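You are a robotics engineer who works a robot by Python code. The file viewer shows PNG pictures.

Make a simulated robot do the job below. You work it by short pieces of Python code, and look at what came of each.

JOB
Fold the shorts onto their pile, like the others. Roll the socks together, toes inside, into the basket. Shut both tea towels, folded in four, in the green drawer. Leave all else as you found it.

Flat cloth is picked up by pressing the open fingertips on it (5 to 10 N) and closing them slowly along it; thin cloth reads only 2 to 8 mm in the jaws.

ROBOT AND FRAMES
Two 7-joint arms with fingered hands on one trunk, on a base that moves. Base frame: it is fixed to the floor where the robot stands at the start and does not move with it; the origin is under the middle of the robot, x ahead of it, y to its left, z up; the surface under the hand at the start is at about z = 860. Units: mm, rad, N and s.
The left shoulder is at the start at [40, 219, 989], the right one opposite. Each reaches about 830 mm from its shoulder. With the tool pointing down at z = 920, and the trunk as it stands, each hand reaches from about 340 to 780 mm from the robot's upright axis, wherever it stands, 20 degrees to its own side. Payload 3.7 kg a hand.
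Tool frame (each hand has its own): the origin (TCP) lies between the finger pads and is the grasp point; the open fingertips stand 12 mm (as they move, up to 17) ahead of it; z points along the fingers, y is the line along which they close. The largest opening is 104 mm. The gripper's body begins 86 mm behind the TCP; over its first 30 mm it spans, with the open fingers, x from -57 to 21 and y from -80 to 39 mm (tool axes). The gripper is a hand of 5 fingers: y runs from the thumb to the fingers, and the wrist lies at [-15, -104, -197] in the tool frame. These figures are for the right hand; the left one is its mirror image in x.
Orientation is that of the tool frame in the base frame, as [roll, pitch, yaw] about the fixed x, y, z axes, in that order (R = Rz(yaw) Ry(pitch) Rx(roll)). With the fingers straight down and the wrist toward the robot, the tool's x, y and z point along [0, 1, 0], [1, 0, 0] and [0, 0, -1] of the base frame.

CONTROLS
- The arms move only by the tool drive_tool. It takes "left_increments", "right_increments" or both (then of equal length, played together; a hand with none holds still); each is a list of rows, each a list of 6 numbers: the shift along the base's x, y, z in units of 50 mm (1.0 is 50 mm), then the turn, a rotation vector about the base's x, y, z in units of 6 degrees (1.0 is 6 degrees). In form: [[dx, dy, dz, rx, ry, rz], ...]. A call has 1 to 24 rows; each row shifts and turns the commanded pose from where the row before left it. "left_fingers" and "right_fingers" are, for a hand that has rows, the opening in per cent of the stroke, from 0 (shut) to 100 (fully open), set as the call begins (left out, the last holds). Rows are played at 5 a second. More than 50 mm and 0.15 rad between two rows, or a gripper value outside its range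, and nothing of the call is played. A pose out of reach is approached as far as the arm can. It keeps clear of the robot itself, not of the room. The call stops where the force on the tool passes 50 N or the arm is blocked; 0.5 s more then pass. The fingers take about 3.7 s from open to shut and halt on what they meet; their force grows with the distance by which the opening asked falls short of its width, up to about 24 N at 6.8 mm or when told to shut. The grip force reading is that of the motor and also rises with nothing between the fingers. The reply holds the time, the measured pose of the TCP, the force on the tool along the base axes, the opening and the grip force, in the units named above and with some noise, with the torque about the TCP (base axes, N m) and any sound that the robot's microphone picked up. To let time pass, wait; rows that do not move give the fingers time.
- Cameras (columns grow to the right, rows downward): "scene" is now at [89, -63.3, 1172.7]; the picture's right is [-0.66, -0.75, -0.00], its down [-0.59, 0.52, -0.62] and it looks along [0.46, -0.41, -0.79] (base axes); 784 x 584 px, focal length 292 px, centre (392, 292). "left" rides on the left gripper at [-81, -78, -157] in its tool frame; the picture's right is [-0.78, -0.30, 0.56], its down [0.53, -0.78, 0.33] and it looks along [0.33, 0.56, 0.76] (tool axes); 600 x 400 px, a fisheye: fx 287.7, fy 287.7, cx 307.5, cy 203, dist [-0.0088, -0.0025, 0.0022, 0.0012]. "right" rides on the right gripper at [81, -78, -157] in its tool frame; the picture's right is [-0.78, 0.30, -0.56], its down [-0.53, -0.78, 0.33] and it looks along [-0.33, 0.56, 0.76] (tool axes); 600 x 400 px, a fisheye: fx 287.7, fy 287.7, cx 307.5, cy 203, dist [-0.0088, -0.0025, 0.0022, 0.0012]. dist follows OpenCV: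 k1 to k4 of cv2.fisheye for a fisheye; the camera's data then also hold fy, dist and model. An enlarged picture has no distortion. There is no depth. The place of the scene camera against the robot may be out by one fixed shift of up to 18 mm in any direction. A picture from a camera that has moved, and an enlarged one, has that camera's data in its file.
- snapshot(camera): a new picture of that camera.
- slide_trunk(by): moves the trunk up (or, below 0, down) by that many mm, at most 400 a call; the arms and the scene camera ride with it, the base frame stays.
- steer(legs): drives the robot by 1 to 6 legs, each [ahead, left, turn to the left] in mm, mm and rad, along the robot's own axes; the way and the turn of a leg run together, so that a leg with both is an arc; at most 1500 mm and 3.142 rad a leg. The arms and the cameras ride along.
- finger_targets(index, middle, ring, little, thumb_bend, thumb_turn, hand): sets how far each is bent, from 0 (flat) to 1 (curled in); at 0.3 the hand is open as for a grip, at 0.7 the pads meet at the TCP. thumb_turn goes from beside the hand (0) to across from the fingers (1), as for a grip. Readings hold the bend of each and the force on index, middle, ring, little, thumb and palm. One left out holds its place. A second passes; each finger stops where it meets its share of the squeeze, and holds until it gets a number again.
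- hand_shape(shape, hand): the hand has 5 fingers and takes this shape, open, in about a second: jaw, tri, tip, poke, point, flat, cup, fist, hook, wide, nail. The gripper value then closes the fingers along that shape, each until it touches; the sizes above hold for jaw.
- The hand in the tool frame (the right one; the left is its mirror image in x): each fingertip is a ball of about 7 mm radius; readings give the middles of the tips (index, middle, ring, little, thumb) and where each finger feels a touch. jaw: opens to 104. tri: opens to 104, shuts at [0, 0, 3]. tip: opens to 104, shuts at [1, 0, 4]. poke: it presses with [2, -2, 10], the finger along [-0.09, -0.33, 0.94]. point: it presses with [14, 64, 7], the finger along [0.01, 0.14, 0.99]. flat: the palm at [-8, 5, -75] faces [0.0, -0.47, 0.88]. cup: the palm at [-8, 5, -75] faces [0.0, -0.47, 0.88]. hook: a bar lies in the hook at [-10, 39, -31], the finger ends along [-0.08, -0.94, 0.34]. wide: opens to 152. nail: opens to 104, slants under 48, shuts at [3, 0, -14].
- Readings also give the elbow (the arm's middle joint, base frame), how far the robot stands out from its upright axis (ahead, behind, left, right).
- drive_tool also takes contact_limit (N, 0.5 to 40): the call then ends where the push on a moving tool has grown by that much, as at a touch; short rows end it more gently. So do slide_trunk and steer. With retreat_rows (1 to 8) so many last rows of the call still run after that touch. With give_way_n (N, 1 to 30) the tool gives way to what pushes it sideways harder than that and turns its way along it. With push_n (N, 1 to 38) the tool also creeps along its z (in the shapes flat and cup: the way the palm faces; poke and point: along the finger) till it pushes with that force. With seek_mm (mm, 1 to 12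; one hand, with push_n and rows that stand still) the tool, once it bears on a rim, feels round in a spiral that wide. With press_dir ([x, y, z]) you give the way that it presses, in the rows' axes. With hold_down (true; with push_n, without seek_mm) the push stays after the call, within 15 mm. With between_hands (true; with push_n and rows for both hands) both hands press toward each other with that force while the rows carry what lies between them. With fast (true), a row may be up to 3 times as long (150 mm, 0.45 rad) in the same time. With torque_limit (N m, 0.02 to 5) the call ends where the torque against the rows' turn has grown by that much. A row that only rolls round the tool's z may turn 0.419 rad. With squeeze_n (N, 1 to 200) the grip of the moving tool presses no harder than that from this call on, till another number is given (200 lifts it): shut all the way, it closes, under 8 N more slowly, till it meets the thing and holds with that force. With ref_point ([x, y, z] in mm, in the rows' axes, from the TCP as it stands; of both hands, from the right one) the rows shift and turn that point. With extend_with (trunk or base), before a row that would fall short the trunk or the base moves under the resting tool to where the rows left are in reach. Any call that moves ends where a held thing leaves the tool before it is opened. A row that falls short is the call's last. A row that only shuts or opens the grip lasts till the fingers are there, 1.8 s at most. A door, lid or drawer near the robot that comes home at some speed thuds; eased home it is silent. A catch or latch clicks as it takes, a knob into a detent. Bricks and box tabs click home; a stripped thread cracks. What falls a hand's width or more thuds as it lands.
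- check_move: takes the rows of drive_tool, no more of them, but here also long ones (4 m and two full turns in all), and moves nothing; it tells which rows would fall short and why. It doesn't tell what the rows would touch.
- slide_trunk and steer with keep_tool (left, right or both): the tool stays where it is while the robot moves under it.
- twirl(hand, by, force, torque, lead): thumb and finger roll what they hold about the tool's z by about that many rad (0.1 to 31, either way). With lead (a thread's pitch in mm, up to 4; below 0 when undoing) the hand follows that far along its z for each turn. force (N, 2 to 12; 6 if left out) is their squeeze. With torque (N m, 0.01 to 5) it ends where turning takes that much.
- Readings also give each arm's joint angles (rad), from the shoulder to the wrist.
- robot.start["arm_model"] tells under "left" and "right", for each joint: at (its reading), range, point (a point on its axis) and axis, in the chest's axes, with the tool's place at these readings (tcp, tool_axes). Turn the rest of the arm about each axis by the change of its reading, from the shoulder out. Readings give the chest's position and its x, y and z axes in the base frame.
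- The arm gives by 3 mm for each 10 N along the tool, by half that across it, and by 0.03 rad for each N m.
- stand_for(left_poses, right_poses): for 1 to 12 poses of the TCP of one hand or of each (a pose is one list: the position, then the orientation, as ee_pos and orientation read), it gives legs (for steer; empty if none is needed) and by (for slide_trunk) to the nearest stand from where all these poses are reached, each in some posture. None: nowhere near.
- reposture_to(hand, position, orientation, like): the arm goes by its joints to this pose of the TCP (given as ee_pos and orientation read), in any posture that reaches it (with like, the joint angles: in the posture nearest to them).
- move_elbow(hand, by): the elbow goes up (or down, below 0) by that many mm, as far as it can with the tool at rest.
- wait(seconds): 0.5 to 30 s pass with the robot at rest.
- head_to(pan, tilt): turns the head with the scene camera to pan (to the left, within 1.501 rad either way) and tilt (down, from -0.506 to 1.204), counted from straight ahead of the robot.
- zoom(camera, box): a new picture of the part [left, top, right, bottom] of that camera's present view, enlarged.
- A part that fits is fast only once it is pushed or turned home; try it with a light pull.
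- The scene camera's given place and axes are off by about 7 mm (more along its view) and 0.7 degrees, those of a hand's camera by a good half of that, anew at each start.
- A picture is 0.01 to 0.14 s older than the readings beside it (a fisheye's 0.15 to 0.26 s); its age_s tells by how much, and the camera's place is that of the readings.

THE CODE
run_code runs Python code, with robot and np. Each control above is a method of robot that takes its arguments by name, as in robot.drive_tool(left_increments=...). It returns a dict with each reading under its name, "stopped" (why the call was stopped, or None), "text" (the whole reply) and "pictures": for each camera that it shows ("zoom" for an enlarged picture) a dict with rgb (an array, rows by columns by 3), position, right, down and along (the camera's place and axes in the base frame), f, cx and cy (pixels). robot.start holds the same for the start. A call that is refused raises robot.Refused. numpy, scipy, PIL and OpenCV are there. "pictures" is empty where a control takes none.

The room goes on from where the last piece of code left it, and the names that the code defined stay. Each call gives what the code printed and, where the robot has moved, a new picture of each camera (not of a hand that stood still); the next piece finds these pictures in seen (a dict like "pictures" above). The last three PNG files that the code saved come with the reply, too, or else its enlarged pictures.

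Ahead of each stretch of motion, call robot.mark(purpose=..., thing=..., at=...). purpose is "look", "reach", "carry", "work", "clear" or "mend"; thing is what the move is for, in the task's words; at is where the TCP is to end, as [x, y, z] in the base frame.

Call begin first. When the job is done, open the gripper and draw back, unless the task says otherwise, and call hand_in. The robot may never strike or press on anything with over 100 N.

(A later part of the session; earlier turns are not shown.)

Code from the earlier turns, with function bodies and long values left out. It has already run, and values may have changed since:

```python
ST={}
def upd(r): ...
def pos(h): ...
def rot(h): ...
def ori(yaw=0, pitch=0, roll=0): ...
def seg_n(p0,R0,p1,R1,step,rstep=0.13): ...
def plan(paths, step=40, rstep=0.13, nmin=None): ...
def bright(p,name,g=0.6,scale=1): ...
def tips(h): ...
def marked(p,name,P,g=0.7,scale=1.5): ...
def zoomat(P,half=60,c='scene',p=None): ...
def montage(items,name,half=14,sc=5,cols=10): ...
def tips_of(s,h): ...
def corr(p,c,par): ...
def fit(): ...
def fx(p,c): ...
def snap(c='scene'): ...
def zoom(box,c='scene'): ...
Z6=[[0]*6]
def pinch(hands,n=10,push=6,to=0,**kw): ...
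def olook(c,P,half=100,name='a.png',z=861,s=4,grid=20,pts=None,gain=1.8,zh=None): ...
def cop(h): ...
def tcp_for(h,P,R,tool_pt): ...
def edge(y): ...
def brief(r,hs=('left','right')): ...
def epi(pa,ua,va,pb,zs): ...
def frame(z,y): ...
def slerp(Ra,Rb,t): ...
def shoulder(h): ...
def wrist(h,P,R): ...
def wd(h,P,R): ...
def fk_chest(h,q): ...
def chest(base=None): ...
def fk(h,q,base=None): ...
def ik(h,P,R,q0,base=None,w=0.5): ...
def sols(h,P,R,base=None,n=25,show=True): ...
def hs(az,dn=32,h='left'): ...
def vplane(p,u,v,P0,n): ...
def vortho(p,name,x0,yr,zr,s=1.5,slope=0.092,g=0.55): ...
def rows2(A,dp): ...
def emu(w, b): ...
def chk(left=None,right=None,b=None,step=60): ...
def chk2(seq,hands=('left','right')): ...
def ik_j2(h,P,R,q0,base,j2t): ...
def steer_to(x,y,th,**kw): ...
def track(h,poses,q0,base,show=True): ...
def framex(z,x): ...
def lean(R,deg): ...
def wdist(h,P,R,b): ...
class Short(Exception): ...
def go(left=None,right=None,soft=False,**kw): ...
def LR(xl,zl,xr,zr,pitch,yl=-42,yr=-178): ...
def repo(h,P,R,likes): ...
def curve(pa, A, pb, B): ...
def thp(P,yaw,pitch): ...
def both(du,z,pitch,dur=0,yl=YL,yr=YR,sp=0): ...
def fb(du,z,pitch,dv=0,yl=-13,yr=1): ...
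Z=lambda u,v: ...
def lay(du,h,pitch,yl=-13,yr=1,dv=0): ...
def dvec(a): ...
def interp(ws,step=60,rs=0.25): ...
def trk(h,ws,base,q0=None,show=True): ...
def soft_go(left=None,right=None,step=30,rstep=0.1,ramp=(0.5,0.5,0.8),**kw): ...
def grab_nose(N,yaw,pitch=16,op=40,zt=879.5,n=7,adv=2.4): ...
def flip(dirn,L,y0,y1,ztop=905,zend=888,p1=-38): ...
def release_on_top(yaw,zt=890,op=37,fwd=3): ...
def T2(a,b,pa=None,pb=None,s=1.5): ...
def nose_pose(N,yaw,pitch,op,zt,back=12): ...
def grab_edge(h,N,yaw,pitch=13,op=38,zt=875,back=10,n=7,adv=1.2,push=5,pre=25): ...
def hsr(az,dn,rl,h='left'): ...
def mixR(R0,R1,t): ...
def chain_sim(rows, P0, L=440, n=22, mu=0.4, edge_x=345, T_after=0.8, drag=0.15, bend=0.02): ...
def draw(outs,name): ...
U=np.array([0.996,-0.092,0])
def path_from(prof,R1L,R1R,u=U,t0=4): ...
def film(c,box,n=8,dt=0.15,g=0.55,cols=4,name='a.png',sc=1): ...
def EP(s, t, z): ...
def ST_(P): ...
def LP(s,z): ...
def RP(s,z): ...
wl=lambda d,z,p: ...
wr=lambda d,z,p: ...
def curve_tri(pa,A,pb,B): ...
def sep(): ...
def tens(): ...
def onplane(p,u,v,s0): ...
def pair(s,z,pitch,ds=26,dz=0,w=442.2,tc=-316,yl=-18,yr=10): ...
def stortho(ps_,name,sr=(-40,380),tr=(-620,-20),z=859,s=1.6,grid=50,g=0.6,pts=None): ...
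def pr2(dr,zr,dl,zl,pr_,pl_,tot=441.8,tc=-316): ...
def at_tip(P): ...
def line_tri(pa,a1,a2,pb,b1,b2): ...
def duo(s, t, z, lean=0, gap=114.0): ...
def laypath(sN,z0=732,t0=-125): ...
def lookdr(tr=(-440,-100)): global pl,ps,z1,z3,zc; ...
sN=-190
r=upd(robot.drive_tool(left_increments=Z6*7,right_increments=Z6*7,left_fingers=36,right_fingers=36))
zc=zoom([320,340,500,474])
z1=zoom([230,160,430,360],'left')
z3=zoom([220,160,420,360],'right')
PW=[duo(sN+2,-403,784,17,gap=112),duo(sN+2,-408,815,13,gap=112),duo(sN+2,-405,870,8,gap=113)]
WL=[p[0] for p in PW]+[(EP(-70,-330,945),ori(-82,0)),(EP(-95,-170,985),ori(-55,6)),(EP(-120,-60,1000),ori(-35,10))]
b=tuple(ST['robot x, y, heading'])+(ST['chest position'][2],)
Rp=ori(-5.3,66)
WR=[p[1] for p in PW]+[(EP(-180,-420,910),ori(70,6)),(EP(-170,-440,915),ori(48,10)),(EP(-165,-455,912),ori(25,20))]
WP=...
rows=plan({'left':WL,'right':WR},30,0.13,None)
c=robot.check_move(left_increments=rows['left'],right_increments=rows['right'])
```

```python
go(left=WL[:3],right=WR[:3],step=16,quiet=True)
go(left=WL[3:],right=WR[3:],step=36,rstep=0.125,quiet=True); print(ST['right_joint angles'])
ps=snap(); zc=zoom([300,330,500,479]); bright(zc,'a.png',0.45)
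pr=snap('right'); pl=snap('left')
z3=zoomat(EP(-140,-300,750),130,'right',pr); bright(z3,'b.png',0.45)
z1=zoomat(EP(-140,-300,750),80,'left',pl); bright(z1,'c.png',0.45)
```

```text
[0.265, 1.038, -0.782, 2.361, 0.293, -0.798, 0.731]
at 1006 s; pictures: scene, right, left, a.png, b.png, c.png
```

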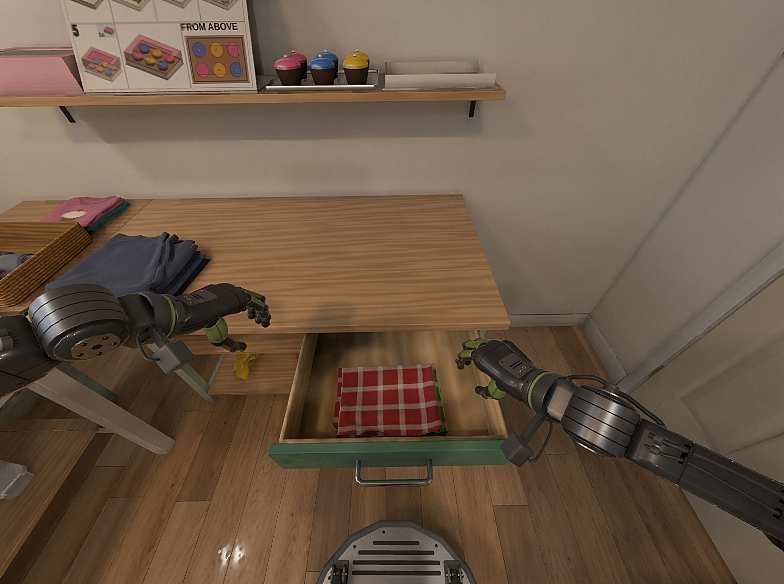

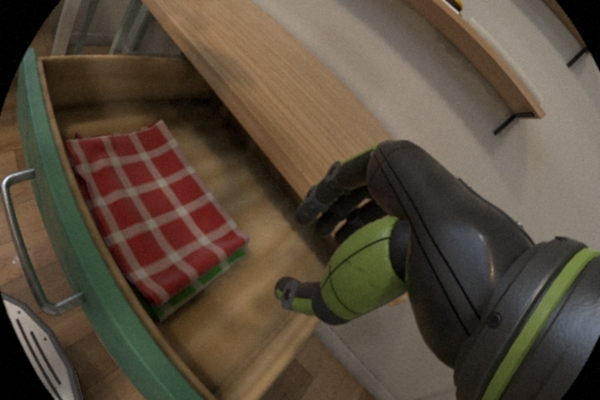

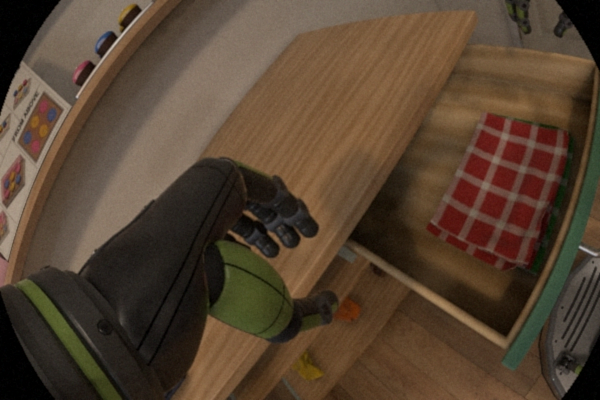

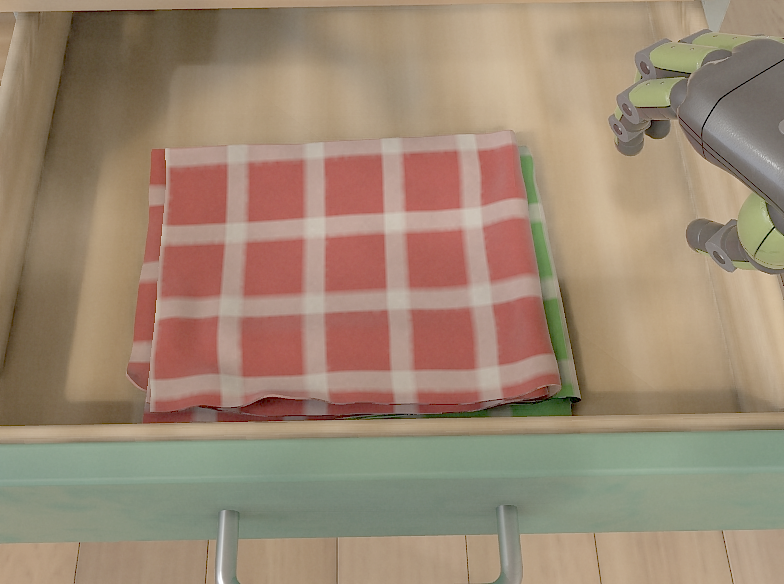

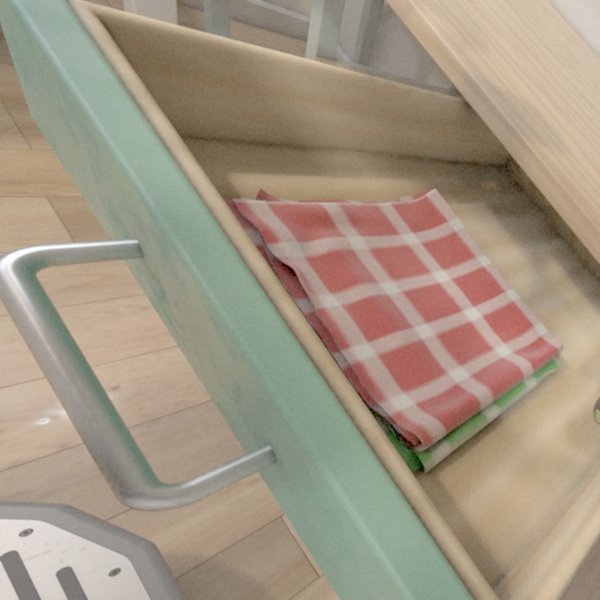

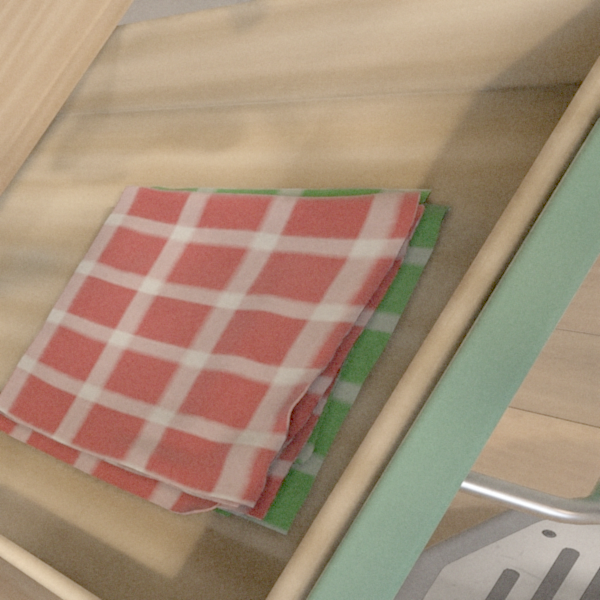

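```python
robot.mark(purpose='reach',thing='green drawer front',at=EP(-280,-435,758).round().tolist())
go(right=WP,rf=4,step=28,rstep=0.12)
za=zoom([400,400,560,519]); bright(za,'a.png',0.5)
z3=zoom([190,150,390,350],'right'); bright(z3,'b.png',0.45)
print([ST_(x) for x in tips('right')])
```

```text
t 1009.9 stopped: None
  right [29.7, -406.9, 760.3] y [ 0.41 -0.04  0.91] z [ 0.91 -0.09 -0.41] F [0.3, -0.1, 0.4] w 2.6 gf 0.1 ff [0.0, 0.0, 0.0, 0.0, 0.0, 0.1] elb [-350.9, -546.9, 944.9]
  >> stops so far: 4, the hardest at 55 N
[array([-284.7, -429.5,  766.6]), array([-283.9, -446.3,  766.6]), array([-287.8, -462.3,  768.9]), array([-297.6, -478.9,  776.4]), array([-292.6, -435.8,  749.8])]
at 1010 s; pictures: scene, right, a.png, b.png
```

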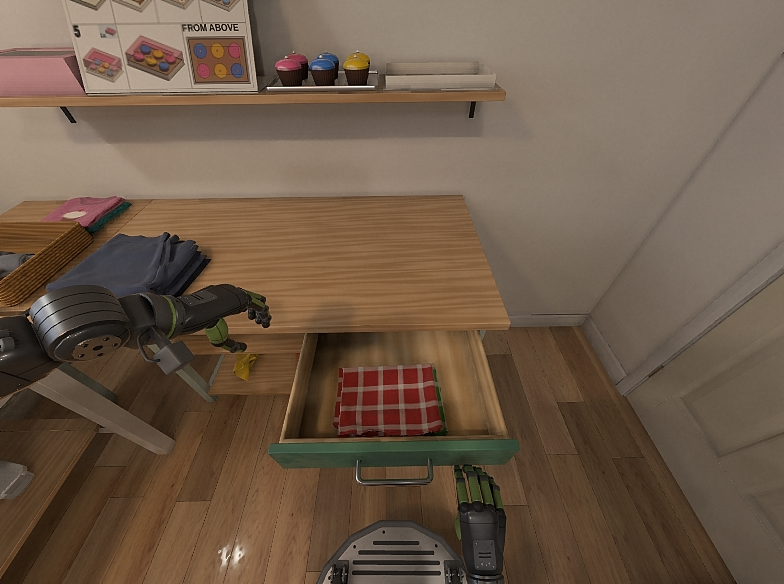

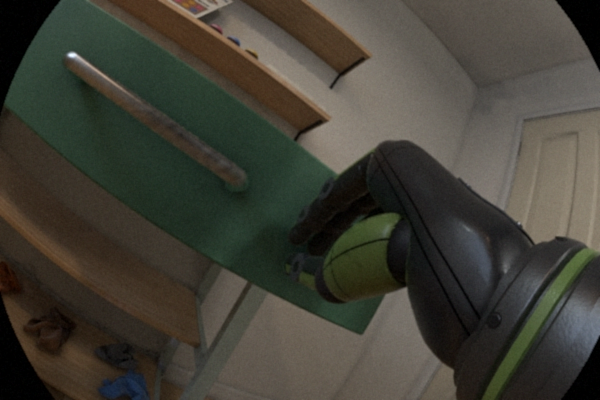

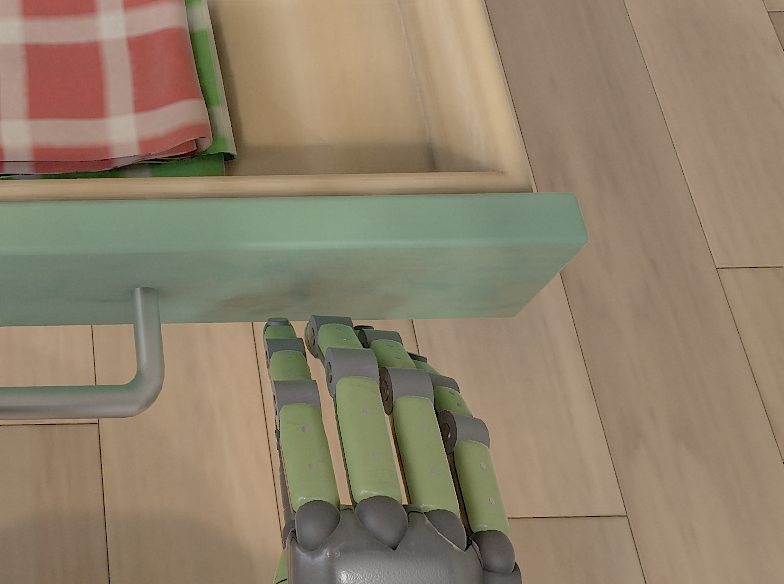

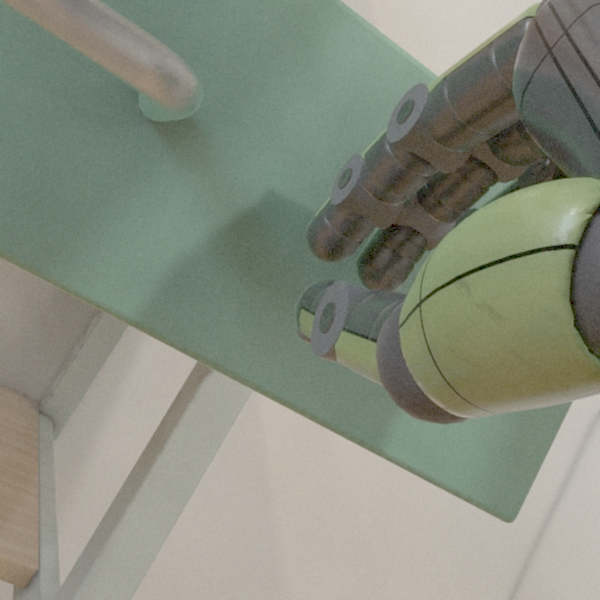

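```python
robot.mark(purpose='work',thing='shut the green drawer',at=EP(18,-435,758).round().tolist())
steps=[5,5,5,6,9,13,17,20,22,22,22,22,22,20,18,15,12,9]
print(sum(steps))
rows=[list(U*s/50+[0,0,-3/50/len(steps)])+[0,0,0] for s in steps]
c=robot.check_move(right_increments=rows+[list(U*50/50)+[0,0,0]]); print(c['text'][:120])
r=upd(robot.drive_tool(right_increments=rows)); brief(r,('right',)); print(ST_(pos('right')),[ST_(x) for x in tips('right')])
za=zoom([280,300,520,479]); bright(za,'a.png',0.5)
z3=zoom([190,100,440,350],'right'); bright(z3,'b.png',0.45)
```

```text
264
every row is in reach
right fingertips at the last pose, as now bent (base frame): [[350.0, -431.0, 763.0], [348.0, -448
t 1014.0 stopped: None
  right [285.9, -430.0, 755.8] y [ 0.41 -0.04  0.91] z [ 0.91 -0.09 -0.41] F [-12.9, 1.8, 0.9] w 2.4 gf 0.0 ff [12.5, 1.1, 0.0, 0.0, 0.0, 0.1] elb [-151.8, -528.0, 911.0]
  >> right_touch: [[6.0, 9.6, 12.0], [-11.3, 13.2, 10.5], -, -, -]
  >> stops so far: 4, the hardest at 55 N
[ -34.2 -435.1  755.8] [array([ -27.5, -428.9,  762.1]), array([ -25.7, -445.8,  762.4]), array([ -30.4, -461.7,  764.3]), array([ -40.2, -478.4,  771.7]), array([ -35.3, -435.2,  745.3])]
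at 1014 s; pictures: scene, right, a.png, b.png
```

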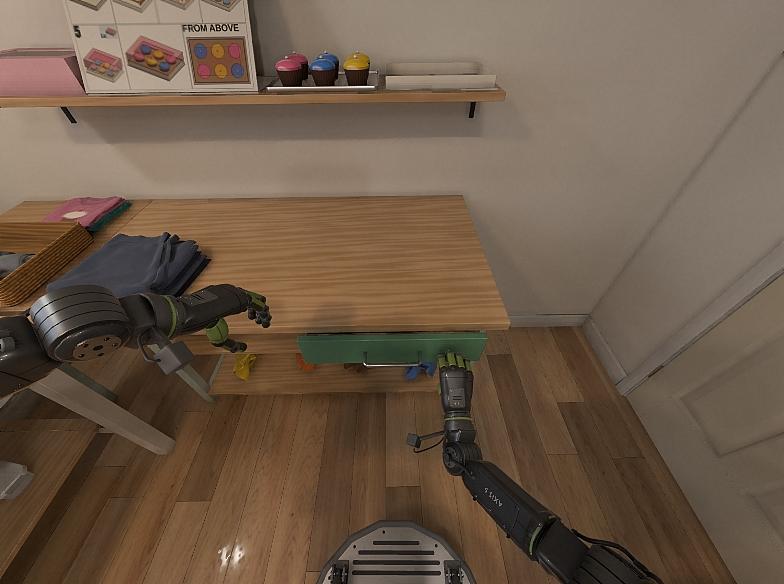

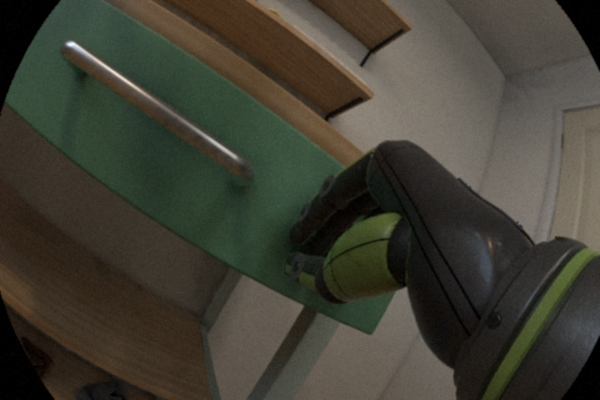

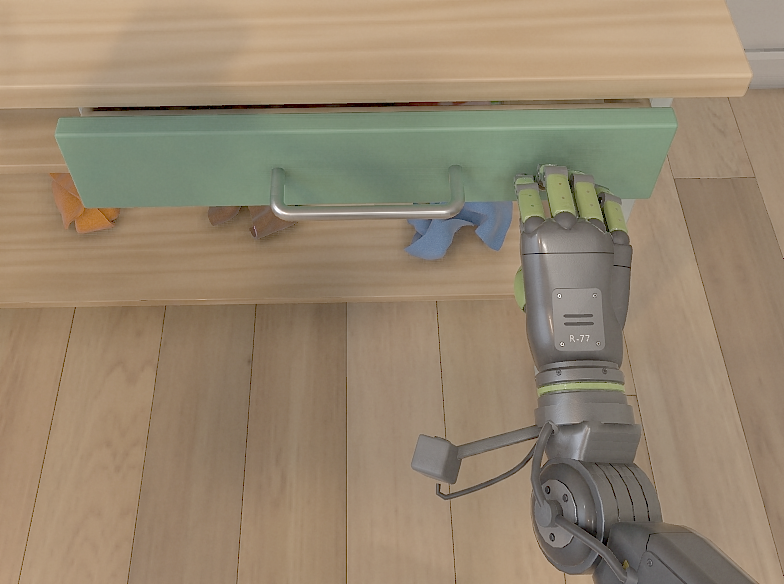

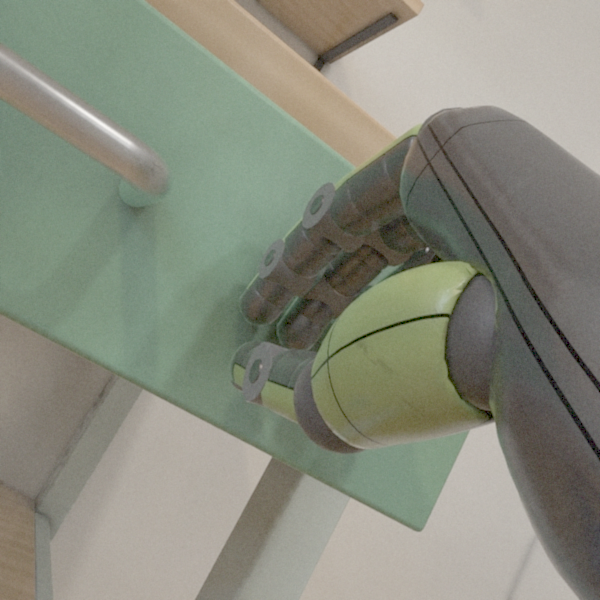

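```python
rows=[list(U*5/50)+[0,0,0]]*8+[list(U*3/50)+[0,0,0]]*8
print(robot.check_move(right_increments=rows)['text'][:60])
r=upd(robot.drive_tool(right_increments=rows,contact_limit=11)); brief(r,('right',)); print(ST_(pos('right')),[ST_(x) for x in tips('right')])
za=zoom([280,300,520,479]); bright(za,'a.png',0.5)
z3=zoom([190,100,440,350],'right'); bright(z3,'b.png',0.45)
```

```text
every row is in reach
right fingertips at the last pose, as 
t 1017.2 stopped: stopped in row 13 (right hand): the force on the tool changed by as much as was asked; the commanded pose now lies on the row's line, as far along as the tool got
  right [330.0, -434.1, 754.1] y [ 0.4  -0.04  0.91] z [ 0.91 -0.08 -0.41] F [-10.3, -0.2, -0.3] w 2.4 gf 0.0 ff [10.8, 0.1, 0.1, 0.0, 0.0, 0.0] elb [-106.1, -517.0, 921.0]
  >> right_touch: [[6.7, 12.8, 13.2], -, -, -, -]
  >> heard: thud
  >> stops so far: 4, the hardest at 55 N
  >> stopped in row 13 (right hand): the force on the tool changed by as much as was asked; the commanded pose now lies on the row's line, as far along as the tool got
[  10.1 -435.1  754.1] [array([  18.7, -428.9,  762.1]), array([  17.1, -446.4,  761.4]), array([  14. , -461.7,  762.6]), array([   4.4, -478.5,  770. ]), array([   9. , -435.2,  743.6])]
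at 1017 s; pictures: scene, right, a.png, b.png
```

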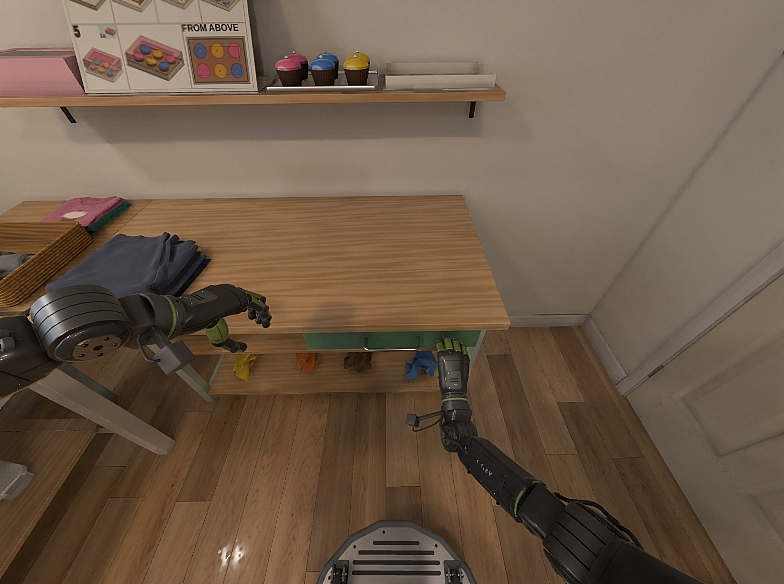

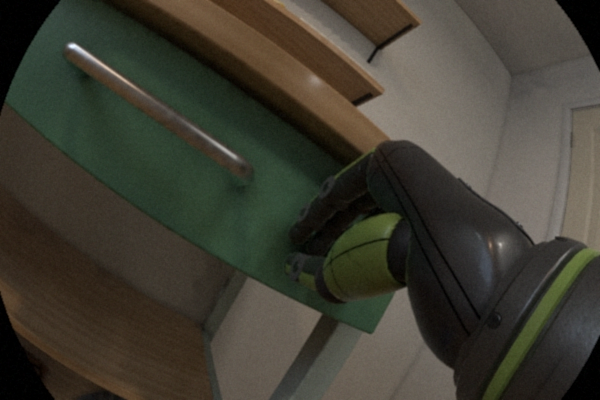

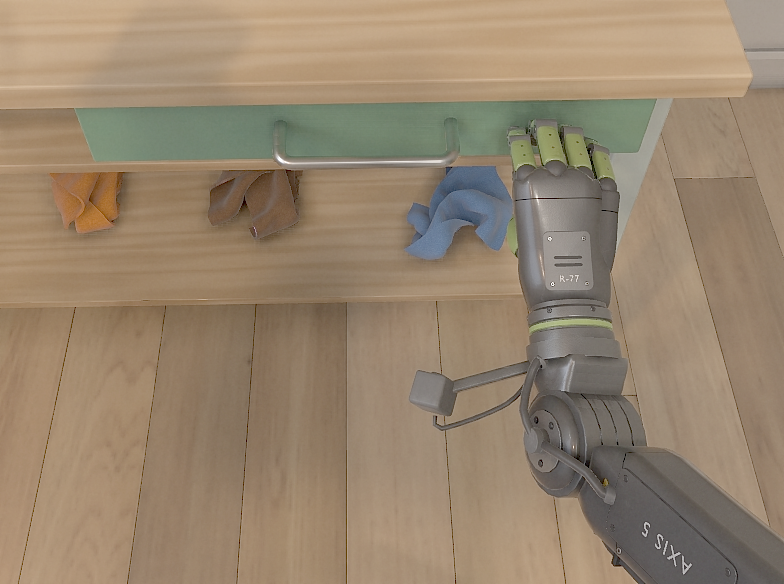

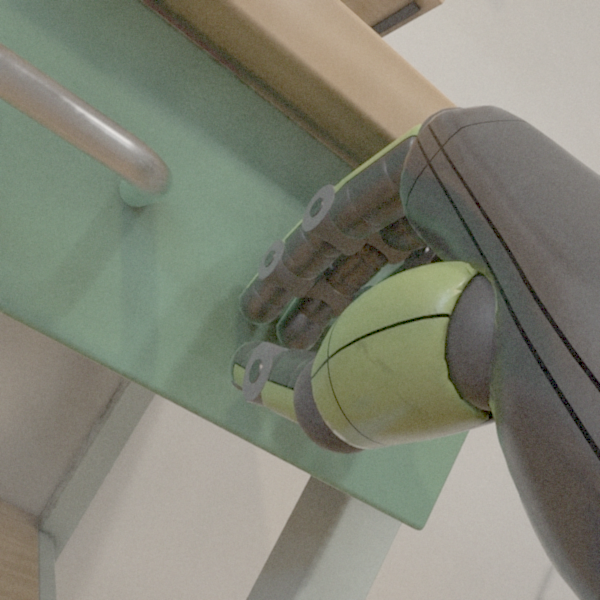

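```python
robot.mark(purpose='clear',thing='green drawer',at=EP(-150,-480,900).round().tolist())
P=pos('right')
go(right=[(P-U*30,Rp),(P-U*85+[0,0,15],Rp),(EP(-130,-465,840),ori(0,56)),(EP(-140,-490,920),ori(8,42))],rf=60,step=28,quiet=True)
ps=snap(); za=zoom([290,310,490,459]); bright(za,'a.png',0.5)
for n,(u,v) in [('panel bottom-left',(0,0))][:0]: pass
stortho([ps,za],'b.png',sr=(-80,100),tr=(-600,-20),z=775,s=1.6,grid=20)
zb=zoom([0,170,240,349]); bright(zb,'c.png',0.55)
```

```text
at 1020 s; pictures: scene, right, a.png, b.png, c.png
```

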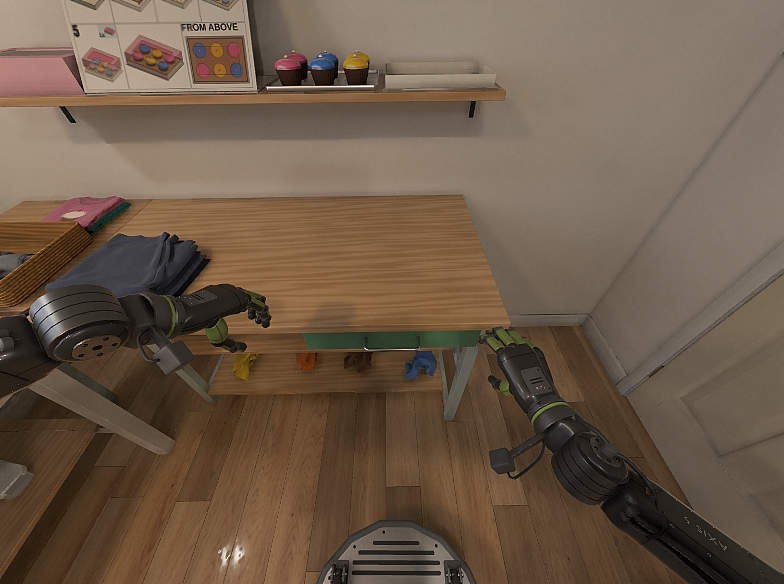

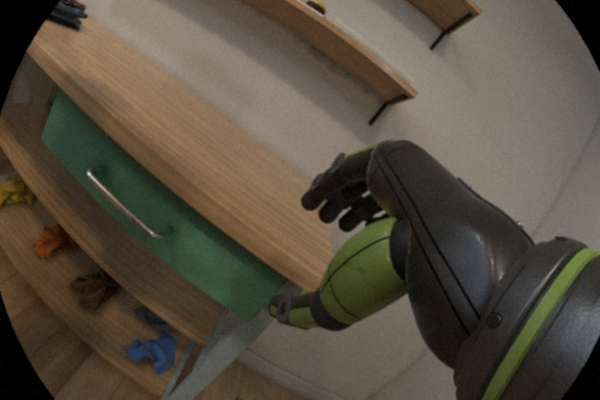

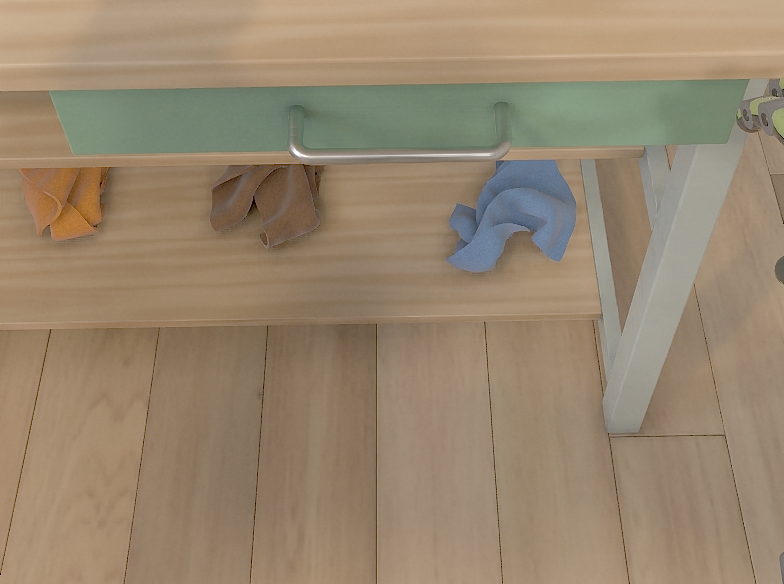

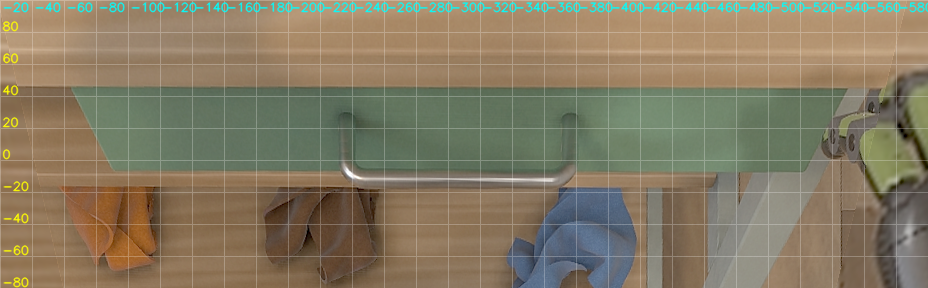

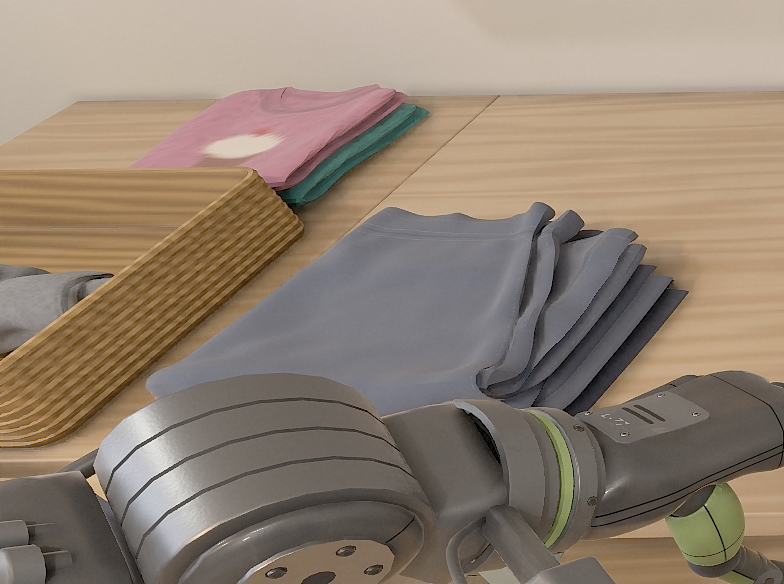

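Request:
hand_in()

```text
Handed in.
```

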